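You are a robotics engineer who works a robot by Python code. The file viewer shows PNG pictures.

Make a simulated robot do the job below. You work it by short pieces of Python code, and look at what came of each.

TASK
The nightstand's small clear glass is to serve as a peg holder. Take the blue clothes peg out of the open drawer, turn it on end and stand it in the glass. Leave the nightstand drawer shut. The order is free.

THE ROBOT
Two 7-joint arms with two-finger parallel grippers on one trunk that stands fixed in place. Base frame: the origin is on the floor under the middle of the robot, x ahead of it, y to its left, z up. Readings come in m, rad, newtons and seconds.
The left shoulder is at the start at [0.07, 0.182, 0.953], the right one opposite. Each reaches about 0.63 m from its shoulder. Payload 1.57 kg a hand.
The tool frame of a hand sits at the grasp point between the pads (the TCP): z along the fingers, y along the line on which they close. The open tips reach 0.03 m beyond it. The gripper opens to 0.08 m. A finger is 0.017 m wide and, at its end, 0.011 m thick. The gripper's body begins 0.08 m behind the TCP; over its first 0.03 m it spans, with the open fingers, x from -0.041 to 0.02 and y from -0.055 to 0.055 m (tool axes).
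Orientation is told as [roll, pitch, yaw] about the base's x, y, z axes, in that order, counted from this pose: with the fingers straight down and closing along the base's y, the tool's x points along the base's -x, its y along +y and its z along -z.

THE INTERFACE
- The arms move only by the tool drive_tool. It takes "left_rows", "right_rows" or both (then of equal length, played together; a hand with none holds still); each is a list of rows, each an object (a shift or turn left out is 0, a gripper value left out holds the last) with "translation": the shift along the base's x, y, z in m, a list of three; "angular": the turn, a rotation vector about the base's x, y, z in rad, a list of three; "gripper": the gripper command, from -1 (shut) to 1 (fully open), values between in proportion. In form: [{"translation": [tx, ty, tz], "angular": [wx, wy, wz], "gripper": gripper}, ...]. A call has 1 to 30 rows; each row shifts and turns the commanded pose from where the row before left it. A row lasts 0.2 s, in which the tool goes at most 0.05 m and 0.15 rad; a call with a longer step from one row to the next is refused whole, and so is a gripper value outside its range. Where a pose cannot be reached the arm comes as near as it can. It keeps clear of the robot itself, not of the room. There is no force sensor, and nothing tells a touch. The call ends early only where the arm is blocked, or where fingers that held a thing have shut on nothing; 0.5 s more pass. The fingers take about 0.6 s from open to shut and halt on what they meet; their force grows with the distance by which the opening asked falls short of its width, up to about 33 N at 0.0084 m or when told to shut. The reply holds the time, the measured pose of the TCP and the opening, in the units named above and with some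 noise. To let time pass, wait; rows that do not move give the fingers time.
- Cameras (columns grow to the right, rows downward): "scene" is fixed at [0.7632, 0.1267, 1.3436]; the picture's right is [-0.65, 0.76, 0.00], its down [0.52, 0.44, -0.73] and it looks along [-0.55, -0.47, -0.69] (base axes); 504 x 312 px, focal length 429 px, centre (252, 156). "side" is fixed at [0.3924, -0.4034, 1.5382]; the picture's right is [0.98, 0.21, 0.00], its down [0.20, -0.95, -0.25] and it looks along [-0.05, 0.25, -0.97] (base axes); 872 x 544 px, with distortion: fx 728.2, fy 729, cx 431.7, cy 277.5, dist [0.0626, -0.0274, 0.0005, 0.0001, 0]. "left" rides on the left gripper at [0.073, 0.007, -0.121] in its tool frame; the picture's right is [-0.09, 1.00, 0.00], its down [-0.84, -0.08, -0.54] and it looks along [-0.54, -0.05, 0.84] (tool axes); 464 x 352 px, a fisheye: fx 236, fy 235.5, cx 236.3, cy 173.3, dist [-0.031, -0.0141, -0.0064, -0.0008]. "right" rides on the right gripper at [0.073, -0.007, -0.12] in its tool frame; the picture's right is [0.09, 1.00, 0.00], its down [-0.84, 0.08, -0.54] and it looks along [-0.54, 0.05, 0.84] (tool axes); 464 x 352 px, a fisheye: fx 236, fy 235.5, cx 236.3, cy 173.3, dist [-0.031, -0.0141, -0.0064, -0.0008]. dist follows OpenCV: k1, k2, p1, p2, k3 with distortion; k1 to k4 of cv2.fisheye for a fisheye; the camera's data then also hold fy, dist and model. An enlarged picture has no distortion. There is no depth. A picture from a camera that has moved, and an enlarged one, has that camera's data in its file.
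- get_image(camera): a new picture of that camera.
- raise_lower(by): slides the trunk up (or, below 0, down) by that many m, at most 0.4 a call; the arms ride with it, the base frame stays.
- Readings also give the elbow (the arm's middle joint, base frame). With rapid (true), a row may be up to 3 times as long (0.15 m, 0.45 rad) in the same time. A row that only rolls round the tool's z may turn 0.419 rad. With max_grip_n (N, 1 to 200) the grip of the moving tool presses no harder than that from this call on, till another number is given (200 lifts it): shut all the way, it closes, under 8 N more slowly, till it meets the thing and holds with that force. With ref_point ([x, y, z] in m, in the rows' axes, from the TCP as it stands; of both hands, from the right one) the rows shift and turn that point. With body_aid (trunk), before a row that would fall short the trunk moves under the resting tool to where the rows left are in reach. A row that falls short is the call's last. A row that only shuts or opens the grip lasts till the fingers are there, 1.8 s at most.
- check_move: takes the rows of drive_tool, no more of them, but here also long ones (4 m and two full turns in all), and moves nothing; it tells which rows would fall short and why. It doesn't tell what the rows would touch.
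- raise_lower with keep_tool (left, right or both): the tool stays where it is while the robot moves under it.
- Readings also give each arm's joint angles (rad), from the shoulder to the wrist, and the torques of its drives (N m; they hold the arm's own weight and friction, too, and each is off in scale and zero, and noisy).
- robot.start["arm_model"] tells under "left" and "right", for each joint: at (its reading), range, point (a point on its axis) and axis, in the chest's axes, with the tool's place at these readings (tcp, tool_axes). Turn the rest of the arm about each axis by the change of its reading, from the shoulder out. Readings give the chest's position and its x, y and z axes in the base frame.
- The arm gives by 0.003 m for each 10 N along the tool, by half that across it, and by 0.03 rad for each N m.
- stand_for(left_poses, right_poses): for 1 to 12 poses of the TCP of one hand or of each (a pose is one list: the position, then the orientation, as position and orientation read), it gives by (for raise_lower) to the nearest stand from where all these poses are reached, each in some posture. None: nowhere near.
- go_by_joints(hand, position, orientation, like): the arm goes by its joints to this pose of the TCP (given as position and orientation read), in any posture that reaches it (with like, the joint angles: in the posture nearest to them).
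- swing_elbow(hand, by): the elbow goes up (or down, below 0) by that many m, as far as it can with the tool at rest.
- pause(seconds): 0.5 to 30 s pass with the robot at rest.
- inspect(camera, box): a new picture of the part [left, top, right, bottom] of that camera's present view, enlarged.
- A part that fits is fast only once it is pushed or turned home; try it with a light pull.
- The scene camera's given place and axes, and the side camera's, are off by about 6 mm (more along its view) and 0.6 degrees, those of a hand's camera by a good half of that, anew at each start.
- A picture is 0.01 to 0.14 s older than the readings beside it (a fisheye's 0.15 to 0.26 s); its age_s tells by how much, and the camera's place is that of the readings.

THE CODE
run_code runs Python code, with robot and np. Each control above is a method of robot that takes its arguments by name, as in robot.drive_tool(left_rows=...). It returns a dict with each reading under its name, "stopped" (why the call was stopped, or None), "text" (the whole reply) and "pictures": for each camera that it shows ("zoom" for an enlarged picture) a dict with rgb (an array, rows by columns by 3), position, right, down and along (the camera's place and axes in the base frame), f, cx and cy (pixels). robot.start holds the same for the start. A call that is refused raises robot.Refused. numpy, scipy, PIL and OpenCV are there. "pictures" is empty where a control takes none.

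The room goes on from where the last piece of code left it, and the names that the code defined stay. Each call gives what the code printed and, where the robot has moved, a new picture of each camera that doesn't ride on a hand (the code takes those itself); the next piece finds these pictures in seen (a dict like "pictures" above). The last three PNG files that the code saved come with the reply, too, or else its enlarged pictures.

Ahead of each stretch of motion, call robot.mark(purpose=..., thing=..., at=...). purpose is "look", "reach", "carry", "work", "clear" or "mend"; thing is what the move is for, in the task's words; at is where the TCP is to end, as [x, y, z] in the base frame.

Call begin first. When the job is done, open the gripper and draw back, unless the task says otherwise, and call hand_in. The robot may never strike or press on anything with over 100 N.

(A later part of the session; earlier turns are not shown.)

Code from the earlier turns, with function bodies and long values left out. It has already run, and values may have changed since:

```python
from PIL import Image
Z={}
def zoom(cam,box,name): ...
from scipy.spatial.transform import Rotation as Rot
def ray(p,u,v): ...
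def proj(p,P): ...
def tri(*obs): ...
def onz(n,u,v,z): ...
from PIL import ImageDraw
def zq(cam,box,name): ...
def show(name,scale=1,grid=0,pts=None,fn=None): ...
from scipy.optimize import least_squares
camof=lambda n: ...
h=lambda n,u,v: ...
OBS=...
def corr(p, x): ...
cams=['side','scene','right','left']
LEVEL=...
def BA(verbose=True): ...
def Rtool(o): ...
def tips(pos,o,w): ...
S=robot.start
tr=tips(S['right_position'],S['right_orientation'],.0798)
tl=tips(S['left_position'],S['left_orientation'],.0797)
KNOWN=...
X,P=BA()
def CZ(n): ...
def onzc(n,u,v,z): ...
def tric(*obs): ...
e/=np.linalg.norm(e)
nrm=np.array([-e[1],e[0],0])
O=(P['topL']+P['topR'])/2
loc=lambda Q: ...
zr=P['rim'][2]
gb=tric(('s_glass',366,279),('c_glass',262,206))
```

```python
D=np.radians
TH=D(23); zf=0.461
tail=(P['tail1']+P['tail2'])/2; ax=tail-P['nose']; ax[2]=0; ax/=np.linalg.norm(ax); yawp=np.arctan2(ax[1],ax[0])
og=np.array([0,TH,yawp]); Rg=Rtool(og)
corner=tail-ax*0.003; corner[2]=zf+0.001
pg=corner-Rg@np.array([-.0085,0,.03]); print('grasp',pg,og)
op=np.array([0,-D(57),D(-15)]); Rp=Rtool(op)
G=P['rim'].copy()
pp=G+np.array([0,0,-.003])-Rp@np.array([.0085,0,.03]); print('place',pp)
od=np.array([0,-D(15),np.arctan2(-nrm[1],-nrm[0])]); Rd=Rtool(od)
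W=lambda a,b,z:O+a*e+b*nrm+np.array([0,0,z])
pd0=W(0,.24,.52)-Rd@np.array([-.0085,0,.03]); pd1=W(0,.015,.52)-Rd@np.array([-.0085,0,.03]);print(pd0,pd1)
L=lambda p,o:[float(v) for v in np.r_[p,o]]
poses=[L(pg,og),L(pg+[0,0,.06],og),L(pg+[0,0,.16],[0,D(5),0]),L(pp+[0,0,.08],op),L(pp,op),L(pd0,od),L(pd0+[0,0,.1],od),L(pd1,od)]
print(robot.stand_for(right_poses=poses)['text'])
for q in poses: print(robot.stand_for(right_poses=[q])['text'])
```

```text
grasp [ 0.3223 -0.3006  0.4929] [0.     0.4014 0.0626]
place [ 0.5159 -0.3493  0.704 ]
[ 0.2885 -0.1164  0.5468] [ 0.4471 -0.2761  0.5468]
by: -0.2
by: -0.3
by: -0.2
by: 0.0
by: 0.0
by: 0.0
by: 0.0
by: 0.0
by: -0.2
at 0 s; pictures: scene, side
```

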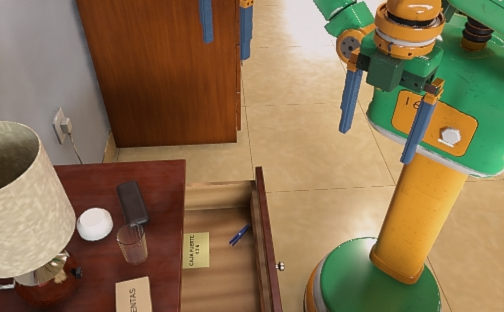

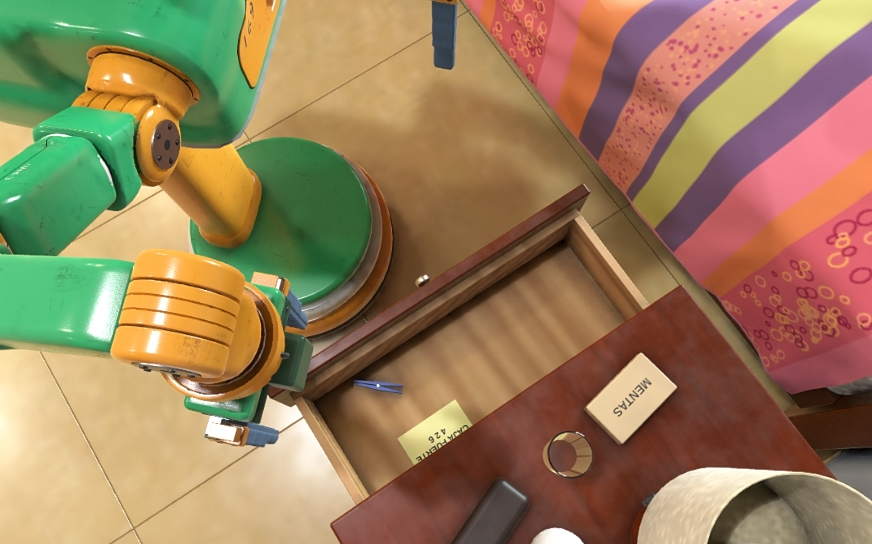

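```python
from scipy.interpolate import CubicSpline, PchipInterpolator
def rows_from(poses,p0,R0,grips=None):
    rows=[];pc=np.array(p0,float);Rc=R0
    for i,(p,R) in enumerate(poses):
        r={'translation':[float(v) for v in np.array(p)-pc],'angular':[float(v) for v in Rot.from_matrix(R@Rc.T).as_rotvec()]}
        if grips is not None and grips[i] is not None: r['gripper']=float(grips[i])
        rows.append(r);pc=np.array(p,float);Rc=R
    return rows
p0=np.array(S['right_position']);R0=Rtool(S['right_orientation'])
for dz in (.2,.17):
    u=np.array([0,0,dz])
    way=[(pg+[-.01,0,.16],Rtool([0,D(18),yawp])),(pg+[0,0,.05],Rg),(pg,Rg),(pg+[0,0,.05],Rg),(pg+[0,0,.17],Rtool([0,D(10),yawp])),(np.array([.39,-.32,.77]),Rtool([0,-D(25),-D(5)])),(pp+[0,0,.08],Rp),(pp,Rp),(pp+[-.03,0,.04],Rp),(pd0+[0.06,-.06,.17],Rtool([0,-D(25),D(-38)])),(pd0+[0,0,.09],Rd),(pd0,Rd),(pd1,Rd)]
    print(dz,robot.check_move(right_rows=rows_from([(p+u,R) for p,R in way],p0,R0))['text'])
```

```text
0.2 right hand would fall short: row 11, 12 (row 11: joint 1, 2 at its end (1 is at the shoulder); short by 0.011 m and 0.017 rad; another posture of the arm reaches the last pose; with body_aid the robot looks for a place from which the rows are in reach)
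0.17 right hand would fall short: row 3, 11, 12 (row 3: joint 1, 2 at its end (1 is at the shoulder); short by 0.017 m and 0.0 rad; another posture of the arm reaches the last pose; with body_aid the robot looks for a place from which the rows are in reach)
at 0 s; pictures: scene, side
```

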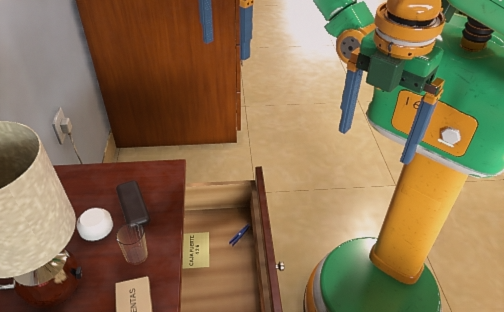

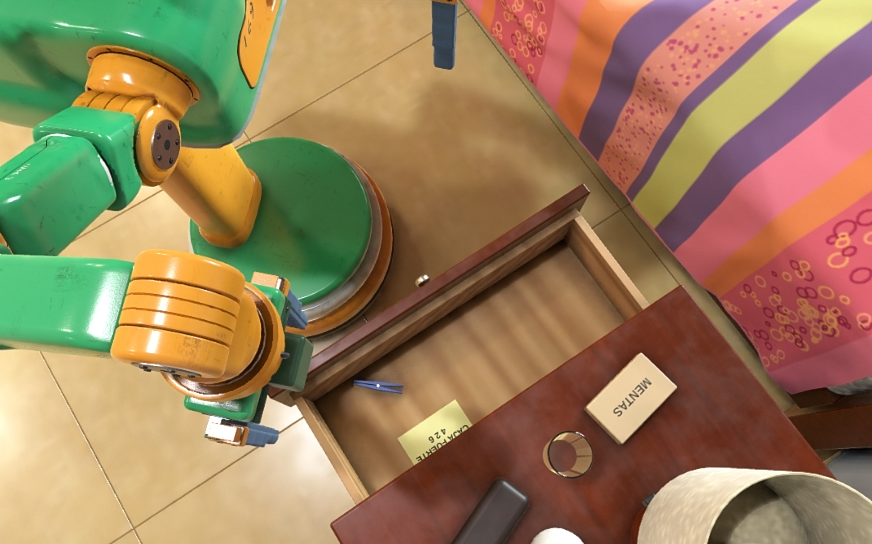

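```python
AM=S['arm_model']['right']
def fk(q,AM=AM):
    T=np.eye(4);pts=[]
    for i in range(7):
        a=np.array(AM['axis'][i]);a/=np.linalg.norm(a);p=np.array(AM['point'][i])
        pts.append(T[:3,:3]@p+T[:3,3])
        R=Rot.from_rotvec(a*(q[i]-AM['at'][i])).as_matrix();M=np.eye(4);M[:3,:3]=R;M[:3,3]=p-R@p;T=T@M
    return T[:3,:3]@AM['tcp']+T[:3,3],T[:3,:3]@np.array(AM['tool_axes']).T,np.array(pts)
for dz in (.2,.22,.25):
  for name,Rd_ in [('vert',Rtool([0,0,od[2]])),('lean15 fwd',Rot.from_rotvec([0,-D(15),0]).as_matrix()@Rtool([0,0,od[2]])),('roll15',Rot.from_rotvec(-nrm*D(15)).as_matrix()@Rtool([0,-D(10),od[2]])),('lean8',Rtool([0,-D(8),od[2]]))]:
    u=np.array([0,0,dz])
    a0=W(0,.24,.52)-Rd_@np.array([-.0085,0,.03]); a1=W(0,.015,.52)-Rd_@np.array([-.0085,0,.03])
    way=[(pg+[-.01,0,.16],Rtool([0,D(18),yawp])),(pg+[0,0,.05],Rg),(pg-[0,0,.008],Rg),(pg+[0,0,.05],Rg),(pg+[0,0,.17],Rtool([0,D(10),yawp])),(np.array([.39,-.32,.77]),Rtool([0,-D(25),-D(5)])),(pp+[0,0,.08],Rp),(pp,Rp),(pp+[-.03,0,.04],Rp),(a0+[0.06,-.06,.17],Rtool([0,-D(25),D(-38)])),(a0+[0,0,.09],Rd_),(a0,Rd_),(a1,Rd_)]
    print(dz,name,Rd_[:,2],robot.check_move(right_rows=rows_from([(p+u,R) for p,R in way],p0,R0))['text'][:150])
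```

```text
0.2 vert [ 0.  0. -1.] right hand would fall short: row 13 (row 13: joint 1, 2 at its end (1 is at the shoulder); short by 0.005 m and 0.0 rad; another posture of the arm re
0.2 lean15 fwd [ 0.2588  0.     -0.9659] every row is in reach
0.2 roll15 [ 0.3032  0.0564 -0.9513] right hand would fall short: row 12 (row 12: joint 4 at its end (1 is at the shoulder); short by 0.068 m and 0.0 rad; another posture of the arm reach
0.2 lean8 [ 0.0981 -0.0988 -0.9903] every row is in reach
0.22 vert [ 0.  0. -1.] every row is in reach
0.22 lean15 fwd [ 0.2588  0.     -0.9659] every row is in reach
0.22 roll15 [ 0.3032  0.0564 -0.9513] right hand would fall short: row 12 (row 12: joint 4 at its end (1 is at the shoulder); short by 0.051 m and 0.0 rad; another posture of the arm reach
0.22 lean8 [ 0.0981 -0.0988 -0.9903] every row is in reach
0.25 vert [ 0.  0. -1.] every row is in reach
0.25 lean15 fwd [ 0.2588  0.     -0.9659] every row is in reach
0.25 roll15 [ 0.3032  0.0564 -0.9513] right hand would fall short: row 12 (row 12: joint 4 at its end (1 is at the shoulder); short by 0.022 m and 0.0 rad; another posture of the arm reach
0.25 lean8 [ 0.0981 -0.0988 -0.9903] every row is in reach
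at 0 s; pictures: scene, side
```

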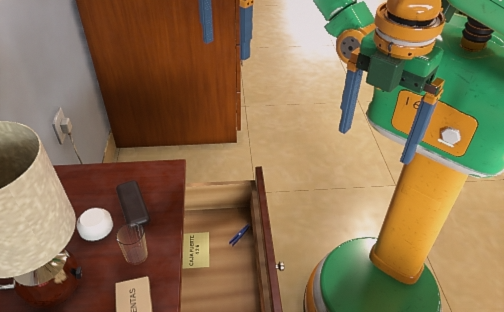

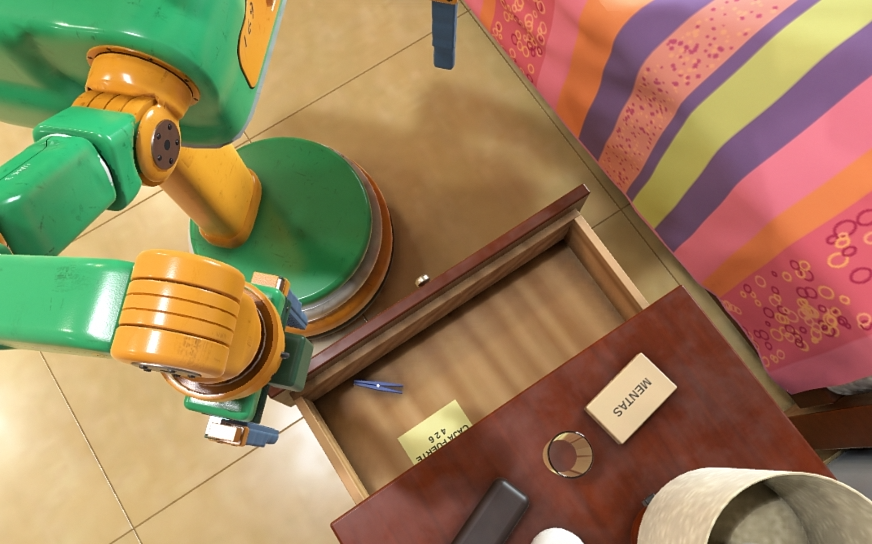

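```python
ST=dict(S)
def cur(r=None):
    r=r or ST; return np.array(r['right_position']),np.array(r['right_orientation'])
def plan(way,start=None,v=.035,w=.12,grip=None,g0=None,gspan=(0,1),nmin=3):
    p,o=start if start is not None else cur()
    Q=np.array([np.r_[p,o]]+[np.r_[a,b] for a,b in way])
    d=np.maximum(np.linalg.norm(np.diff(Q[:,:3],axis=0),axis=1)/v,np.linalg.norm(np.diff(Q[:,3:],axis=0),axis=1)/w)
    s=np.r_[0,np.cumsum(d)];f=PchipInterpolator(s,Q)
    ss=np.linspace(0,s[-1],600);F=f(ss)
    dd=np.maximum(np.linalg.norm(np.diff(F[:,:3],axis=0),axis=1)/v,np.linalg.norm(np.diff(F[:,3:],axis=0),axis=1)/w);c=np.r_[0,np.cumsum(dd)]
    n=nmin
    while True:
        k=np.arange(n);sp=np.minimum(1,np.minimum((k+1)/2.5,(n-k)/3.5))
        if sp.sum()>=c[-1]:break
        n+=1
    T=f(np.interp(np.cumsum(sp)/sp.sum()*c[-1],c,ss))
    gr=None
    if grip is not None:
        a=np.clip((np.arange(1,n+1)/n-gspan[0])/(gspan[1]-gspan[0]),0,1); gr=[(g0+(grip-g0)*x) if x>0 else None for x in a]
    return rows_from([(t[:3],Rtool(t[3:])) for t in T],p,Rtool(o),gr),T
gw=lambda wd:wd/.04-1
def drive(rows,**k):
    global ST
    r=robot.drive_tool(right_rows=rows,**k);ST=r
    print('\n'.join(l for l in r['text'].split('\n') if not l.startswith('left_') and not l.startswith('chest axes')),'| stopped:',r['stopped']);return r
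pre=pg+[0,0,.035]
robot.mark(purpose='reach',thing='blue clothes peg',at=pg.tolist())
ST=robot.raise_lower(by=-.22);print(ST['text'])
rows,T=plan([(pg+[-.008,-.006,.11],[0,D(20),yawp]),(pre,og)],grip=gw(.032),g0=1,gspan=(0,.7))
ck=robot.check_move(right_rows=rows)['text'];print(len(rows),ck)
if 'every row' in ck: drive(rows)
Z['r1']=robot.get_image(camera='right')['pictures']['right'];show('r1',2)
```

```text
time: 3.3
left_position: [0.3288, -0.0196, 0.777]
left_orientation: [0.0, 0.0, 0.002]
left_grip_width: 0.0797
left_joint angles: [2.414, -0.201, -1.752, 0.642, 2.375, -2.009, 0.955]
left_joint torques: [4.34, 2.73, 1.25, -1.67, 0.01, 0.1, 0.06]
left_elbow: [0.21, 0.1184, 0.889]
right_position: [0.2558, -0.3563, 0.762]
right_orientation: [0.002, 0.002, -0.003]
right_grip_width: 0.0798
right_joint angles: [0.119, 2.274, 0.244, 1.415, 2.265, -1.976, 0.042]
right_joint torques: [3.8, 5.59, 1.04, -1.18, -0.08, 0.02, 0.07]
right_elbow: [0.075, -0.3446, 0.8825]
trunk travel left (down, up): [-0.37, 0.57]
chest position: [0.0015, -0.0022, 0.7324]
chest axes: [[1.0, 0.0, -0.0017], [0.0, 1.0, 0.0019], [0.0017, -0.0019, 1.0]]
10 every row is in reach
time: 6.3
right_position: [0.3208, -0.2998, 0.5277]
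right_orientation: [-0.003, 0.401, 0.07]
right_grip_width: 0.032
right_joint angles: [-0.984, 2.398, 0.487, 1.405, 2.244, -1.456, 0.173]
right_joint torques: [7.39, 2.7, 1.11, -1.3, 0.02, -0.54, 0.06]
right_elbow: [0.222, -0.3216, 0.81]
right joints allow a turn about the tool's z of: [2.967, -3.142]
trunk travel left (down, up): [-0.37, 0.57]
chest position: [0.0015, -0.0008, 0.7326] | stopped: None
at 6 s; pictures: scene, side, r1.png
```

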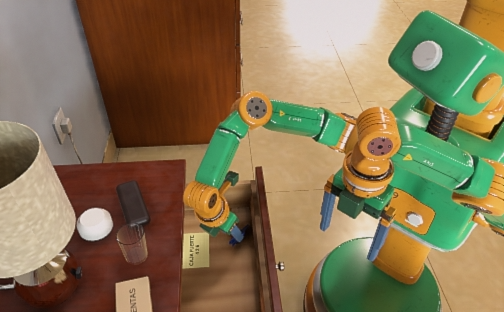

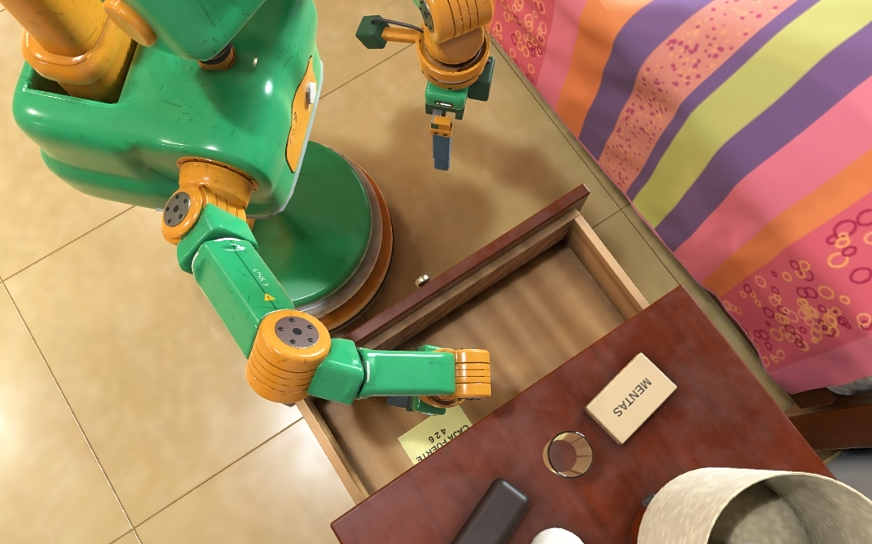

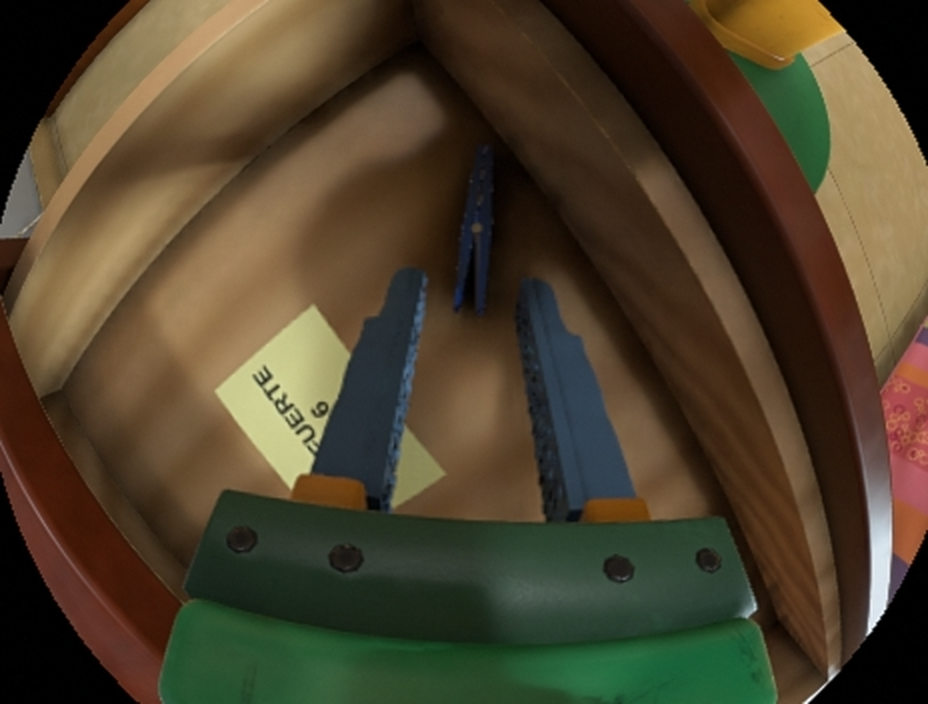

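```python
def showc(name,scale=1,pts=None,gamma=1,lines=None):
    a=(255*(Z[name]['rgb']/255.)**gamma).astype(np.uint8)
    im=Image.fromarray(a); im=im.resize((int(im.width*scale),int(im.height*scale)),Image.LANCZOS); d=ImageDraw.Draw(im)
    if pts is not None:
        uv=proj(CZ(name),np.array(pts,float))*scale
        for u,v in uv: d.ellipse([u-1.5,v-1.5,u+1.5,v+1.5],fill=(0,255,0))
        if len(uv)<16: print(name,uv.round(0).tolist())
    im.save(name+'.png')
t=tips(*cur(),ST['right_grip_width'])
pts=[P[k] for k in('pivot','nose','tail1','tail2','note1','note2','note4')]+list(t)
zq('right',[170,60,310,190],'r_g');showc('r_g',2,pts,.6)
zq('scene',[200,210,270,260],'c_g');showc('c_g',2,pts,.6)
zq('right',[90,100,280,260],'r_g2');showc('r_g2',2,pts,.6)
```

```text
r_g [[449.0, 446.0], [474.0, 175.0], [460.0, 705.0], [389.0, 700.0], [-44.0, 675.0], [357.0, 1180.0], [-407.0, 945.0], [311.0, 679.0], [318.0, 550.0], [568.0, 700.0], [588.0, 574.0]]
c_g [[566.0, 295.0], [673.0, 181.0], [473.0, 430.0], [432.0, 404.0], [177.0, 281.0], [183.0, 710.0], [-170.0, 301.0], [402.0, 282.0], [451.0, 209.0], [533.0, 364.0], [582.0, 289.0]]
r_g2 [[749.0, 188.0], [765.0, 0.0], [756.0, 367.0], [707.0, 363.0], [408.0, 346.0], [685.0, 695.0], [157.0, 532.0], [653.0, 349.0], [658.0, 260.0], [830.0, 363.0], [845.0, 276.0]]
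at 6 s; pictures: r_g.png, c_g.png, r_g2.png
```

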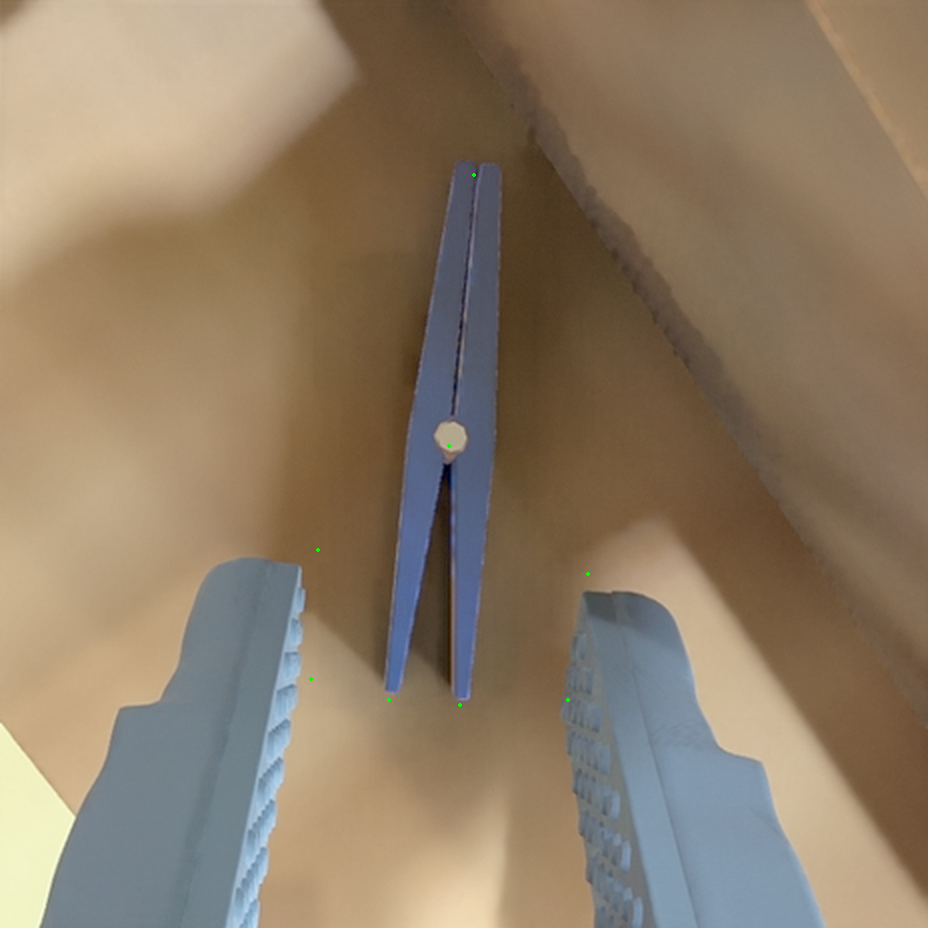

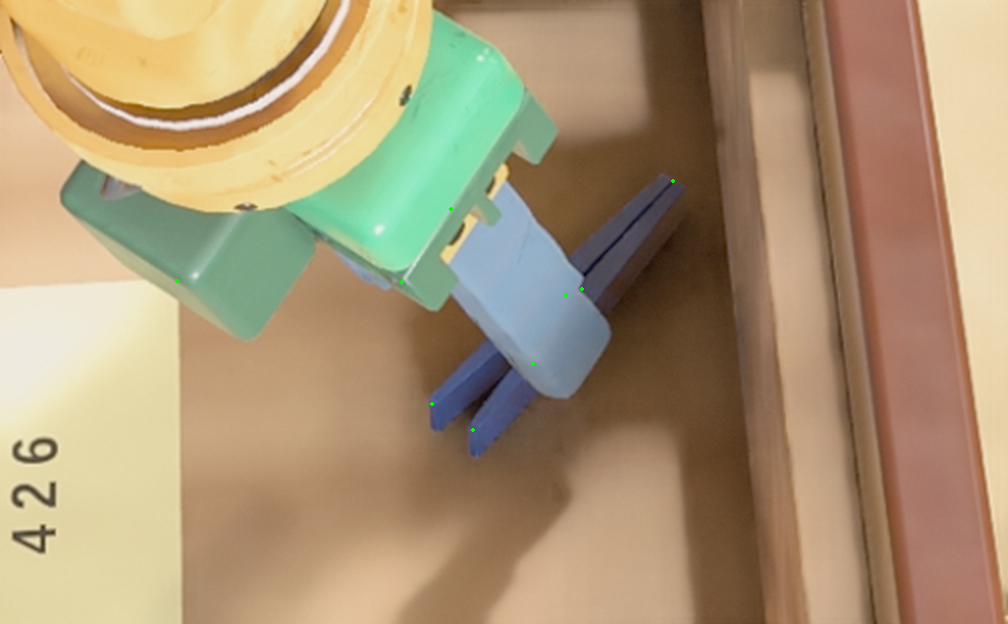

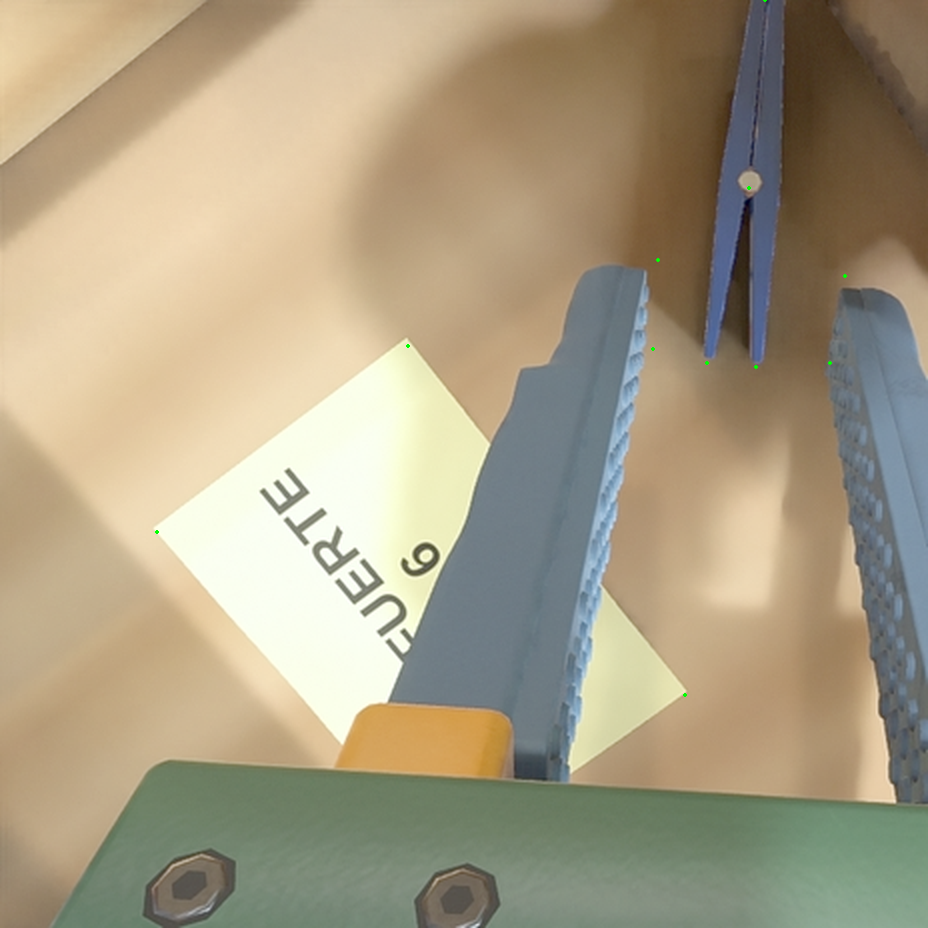

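```python
pg2=pg+np.array([-.003,0,.0017])
robot.mark(purpose='reach',thing='blue clothes peg',at=pg2.tolist())
rows,T=plan([(pg2,og)],v=.014)
ck=robot.check_move(right_rows=rows)['text'];print(len(rows),ck,pg2)
if 'every row' in ck: drive(rows)
t=tips(*cur(),ST['right_grip_width'])
pts=[P[k] for k in('pivot','nose','tail1','tail2')]+list(t)
zq('right',[170,60,310,190],'r_g3');showc('r_g3',2,pts,.6)
zq('scene',[200,210,270,260],'c_g3');showc('c_g3',2,pts,.6)
```

```text
5 every row is in reach [ 0.3193 -0.3006  0.4946]
time: 7.6
right_position: [0.3198, -0.3018, 0.4941]
right_orientation: [-0.002, 0.404, 0.059]
right_grip_width: 0.032
right_joint angles: [-1.093, 2.4, 0.487, 1.388, 2.227, -1.361, 0.175]
right_joint torques: [7.62, 1.92, 1.01, -1.02, -0.01, -0.46, 0.08]
right_elbow: [0.2286, -0.3207, 0.7908]
right joints allow a turn about the tool's z of: [2.967, -3.142]
trunk travel left (down, up): [-0.37, 0.57]
chest position: [0.0016, -0.0008, 0.7326] | stopped: None
r_g3 [[462.0, 442.0], [490.0, 112.0], [476.0, 752.0], [392.0, 747.0], [299.0, 685.0], [305.0, 557.0], [555.0, 707.0], [576.0, 582.0]]
c_g3 [[566.0, 295.0], [673.0, 181.0], [473.0, 430.0], [432.0, 404.0], [404.0, 375.0], [453.0, 303.0], [531.0, 457.0], [580.0, 384.0]]
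at 8 s; pictures: scene, side, r_g3.png, c_g3.png
```

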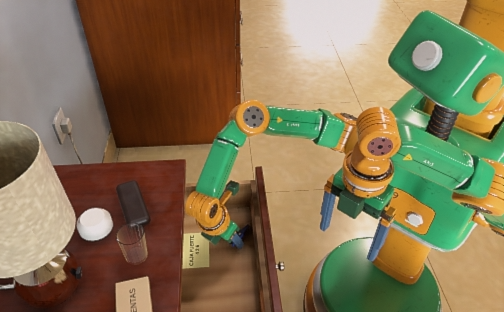

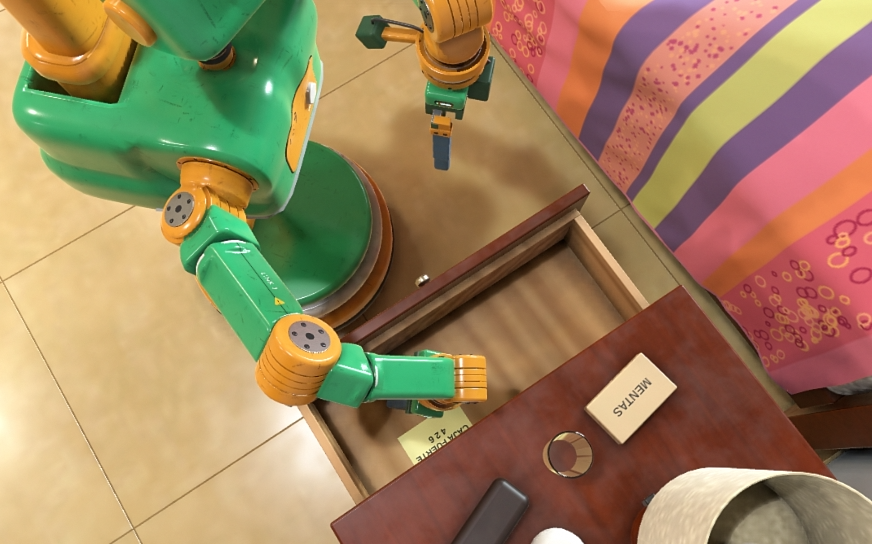

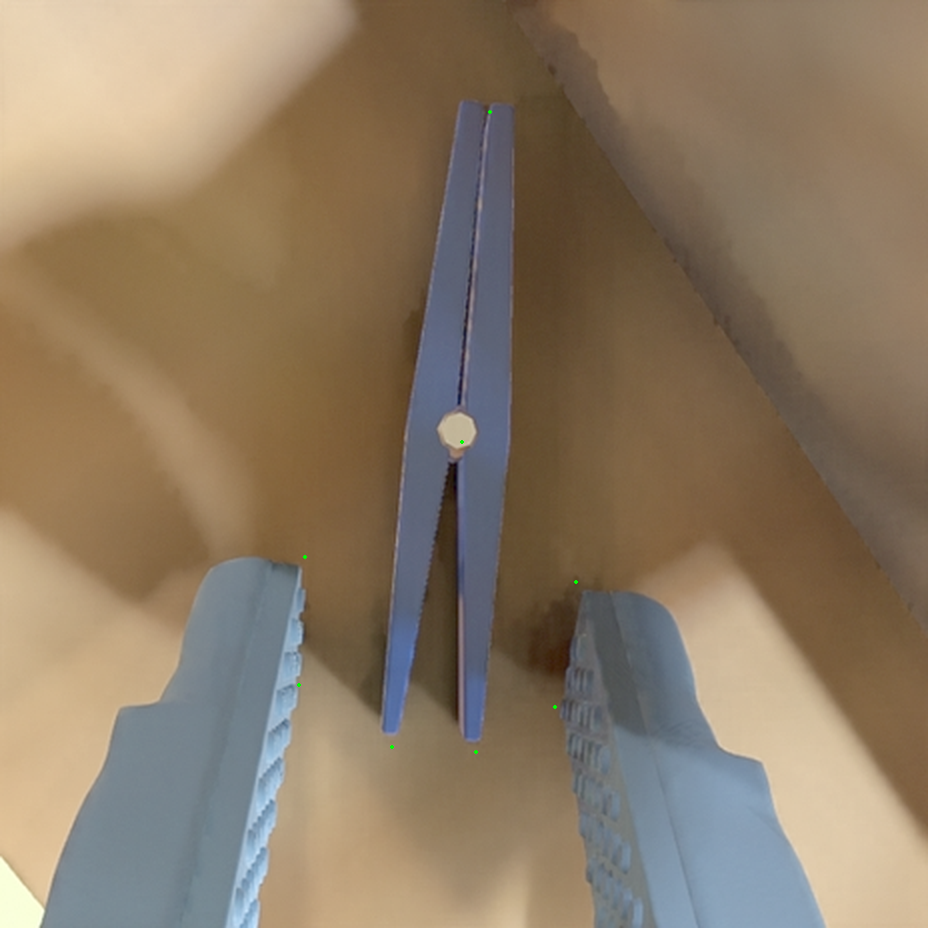

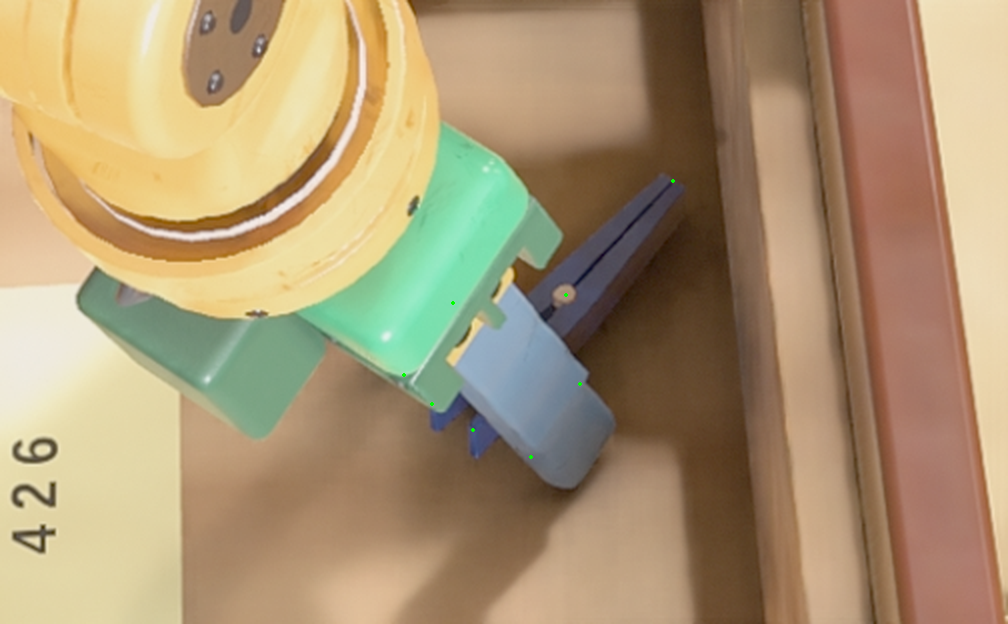

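```python
drive([{'gripper':-1}],max_grip_n=8)
zq('right',[170,60,310,190],'r_g4');showc('r_g4',2,None,.6)
zq('scene',[200,210,270,260],'c_g4');showc('c_g4',2,None,.6)
```

```text
time: 9.8
right_position: [0.3202, -0.3016, 0.494]
right_orientation: [0.003, 0.399, 0.06]
right_grip_width: 0.0111
right_joint angles: [-1.091, 2.395, 0.489, 1.389, 2.227, -1.36, 0.173]
right_joint torques: [7.02, 2.81, 0.98, -1.02, 0.09, -0.53, 0.03]
right_elbow: [0.2276, -0.3224, 0.7951]
right joints allow a turn about the tool's z of: [2.967, -3.142]
trunk travel left (down, up): [-0.37, 0.57]
chest position: [0.0015, -0.0008, 0.7326] | stopped: None
at 10 s; pictures: scene, side, r_g4.png, c_g4.png
```

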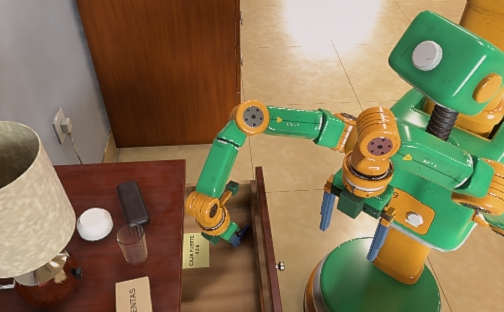

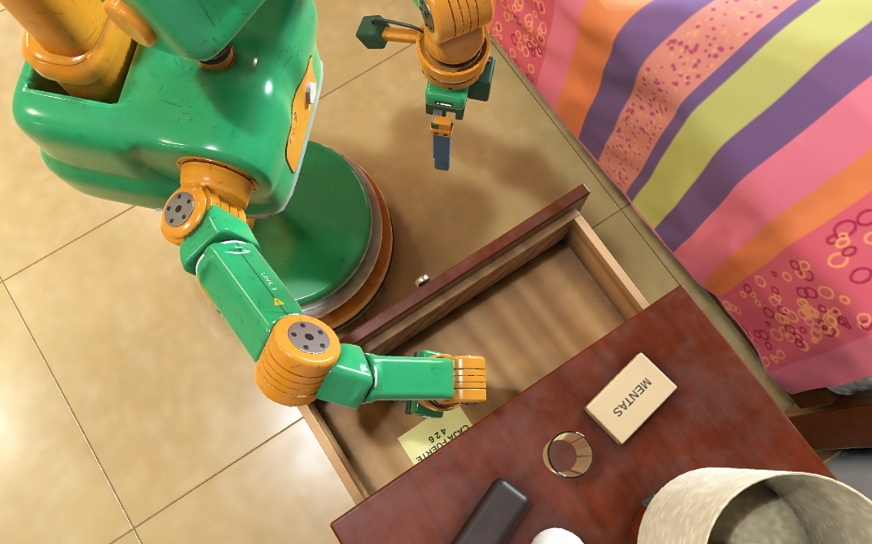

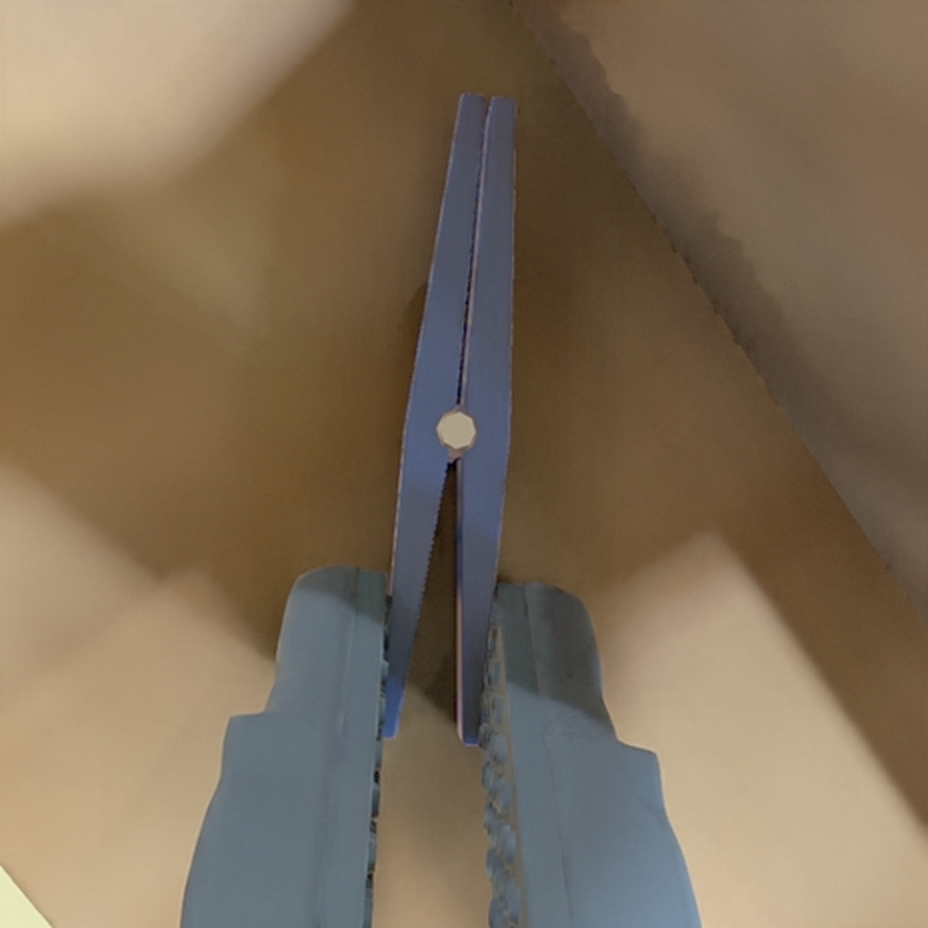

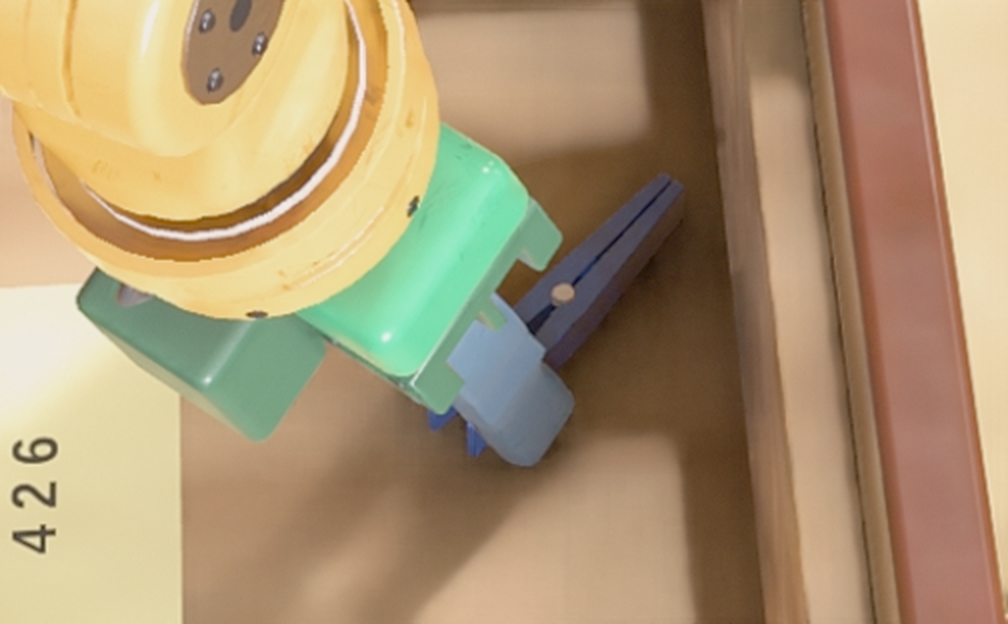

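```python
pc,oc=cur();Rc=Rtool(oc)
adj=np.array([-.002,0,.001-.0045])
nose_t=Rc.T@(P['nose']+adj-pc); tail_t=Rc.T@(tail+adj-pc); nose_t[1]=tail_t[1]=0;print(nose_t,tail_t)
op=np.array([0,-D(58),D(-15)]);Rp=Rtool(op)
pp=G+np.array([0,0,-.003])-Rp@np.array([.0085,0,.03])
hov=pp+[0,0,.072]
print('final nose',pp+Rp@nose_t-G,'tail',pp+Rp@tail_t-G)
way=[(pc+[-.002,0,.05],og),(pc+[.005,-.003,.15],[0,D(10),D(1)]),(np.array([.385,-.318,.745]),[0,-D(22),-D(6)]),(np.array([.475,-.34,.785]),[0,-D(49),-D(13)]),(hov,op)]
rows,T=plan(way,v=.03,w=.11)
for t in T: print(loc(t[:3]+Rtool(t[3:])@nose_t),loc(t[:3]+Rtool(t[3:])@np.array([-.02,-.055,-.12])))
ck=robot.check_move(right_rows=rows)['text'];print(len(rows),ck)
```

```text
[0.0562 0.     0.0535] [-0.01    0.      0.0256]
final nose [-0.0052  0.0014 -0.056 ] tail [ 0.0059 -0.0016  0.015 ]
[-0.1631  0.1508  0.478 ] [-0.0961  0.0183  0.608 ]
[-0.164   0.1514  0.501 ] [-0.0965  0.0191  0.6309]
[-0.1639  0.1514  0.5292] [-0.0971  0.0195  0.6599]
[-0.162   0.1497  0.5544] [-0.101   0.0214  0.6914]
[-0.1585  0.1465  0.5776] [-0.1074  0.0246  0.7242]
[-0.1536  0.1417  0.5998] [-0.115   0.0286  0.7569]
[-0.1461  0.1336  0.6198] [-0.1216  0.0314  0.7868]
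[-0.1363  0.1225  0.6354] [-0.1261  0.0325  0.8107]
[-0.1251  0.1094  0.6485] [-0.1293  0.0326  0.8303]
[-0.113   0.0947  0.6599] [-0.1315  0.0322  0.8462]
[-0.1005  0.0786  0.6698] [-0.1327  0.0313  0.8587]
[-0.0874  0.061   0.6786] [-0.1328  0.0297  0.8681]
[-0.0733  0.0407  0.688 ] [-0.131   0.0259  0.8761]
[-0.0582  0.0179  0.6969] [-0.1273  0.0201  0.8818]
[-0.0423 -0.0068  0.7039] [-0.1216  0.0126  0.8836]
[-0.0259 -0.033   0.7073] [-0.1143  0.0036  0.8799]
[-0.0109 -0.0571  0.7055] [-0.1062 -0.0061  0.8706]
[-0.0003 -0.0742  0.7017] [-0.0997 -0.0139  0.8612]
[ 0.0049 -0.0826  0.6995] [-0.0964 -0.018   0.8561]
19 every row is in reach
at 10 s; pictures: scene, side
```

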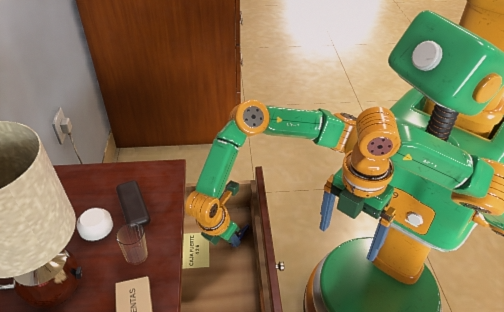

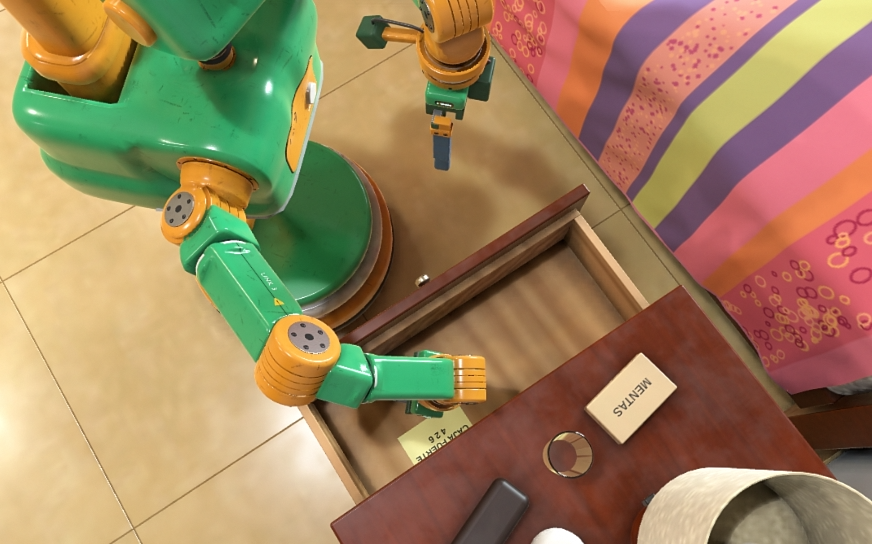

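```python
way[0]=(pc+[.002,0,.05],og);way[1]=(pc+[.012,-.004,.15],[0,D(10),D(1)])
rows,T=plan(way,v=.03,w=.11)
ck=robot.check_move(right_rows=rows)['text'];print(len(rows),ck)
robot.mark(purpose='carry',thing='blue clothes peg',at=pp.tolist())
if 'every row' in ck: drive(rows)
def ring(c,r,n=24): return [c+r*np.array([np.cos(a),np.sin(a),0]) for a in np.linspace(0,2*np.pi,n,endpoint=False)]
pc2,oc2=cur();R2=Rtool(oc2)
pts=ring(G,.025,8)+[pc2+R2@nose_t,pc2+R2@tail_t]+list(tips(pc2,oc2,ST['right_grip_width']))
zq('right',[160,30,320,190],'r_h');showc('r_h',2,pts,.7)
zq('scene',[85,180,175,275],'c_h');showc('c_h',2,pts,.7)
zq('side',[520,415,620,495],'s_h');showc('s_h',1,pts,.8)
```

```text
19 every row is in reach
time: 14.1
right_position: [0.5162, -0.3483, 0.7761]
right_orientation: [0.013, -1.008, -0.272]
right_grip_width: 0.0112
right_joint angles: [-0.38, 2.286, 0.504, 1.513, 1.569, -0.791, 0.806]
right_joint torques: [6.43, 4.81, 1.78, -1.69, -0.39, 0.74, 0.03]
right_elbow: [0.1431, -0.3387, 0.8649]
right joints allow a turn about the tool's z of: [2.269, -3.665]
trunk travel left (down, up): [-0.37, 0.57]
chest position: [0.0014, -0.0009, 0.7326] | stopped: None
r_h [[506.0, 277.0], [610.0, 249.0], [656.0, 180.0], [594.0, 100.0], [446.0, 70.0], [327.0, 117.0], [317.0, 197.0], [393.0, 257.0], [486.0, 286.0], [441.0, 792.0], [405.0, 766.0], [415.0, 664.0], [478.0, 772.0], [491.0, 671.0]]
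c_h [[434.0, 409.0], [495.0, 426.0], [562.0, 401.0], [594.0, 348.0], [575.0, 300.0], [516.0, 284.0], [451.0, 308.0], [417.0, 359.0], [514.0, 313.0], [422.0, 168.0], [407.0, 169.0], [450.0, 189.0], [423.0, 196.0], [466.0, 215.0]]
s_h [[590.0, 301.0], [561.0, 184.0], [462.0, 118.0], [350.0, 141.0], [290.0, 239.0], [317.0, 356.0], [416.0, 423.0], [530.0, 400.0], [432.0, 244.0], [589.0, 271.0], [587.0, 315.0], [512.0, 288.0], [617.0, 245.0], [542.0, 220.0]]
at 14 s; pictures: scene, side, r_h.png, c_h.png, s_h.png
```

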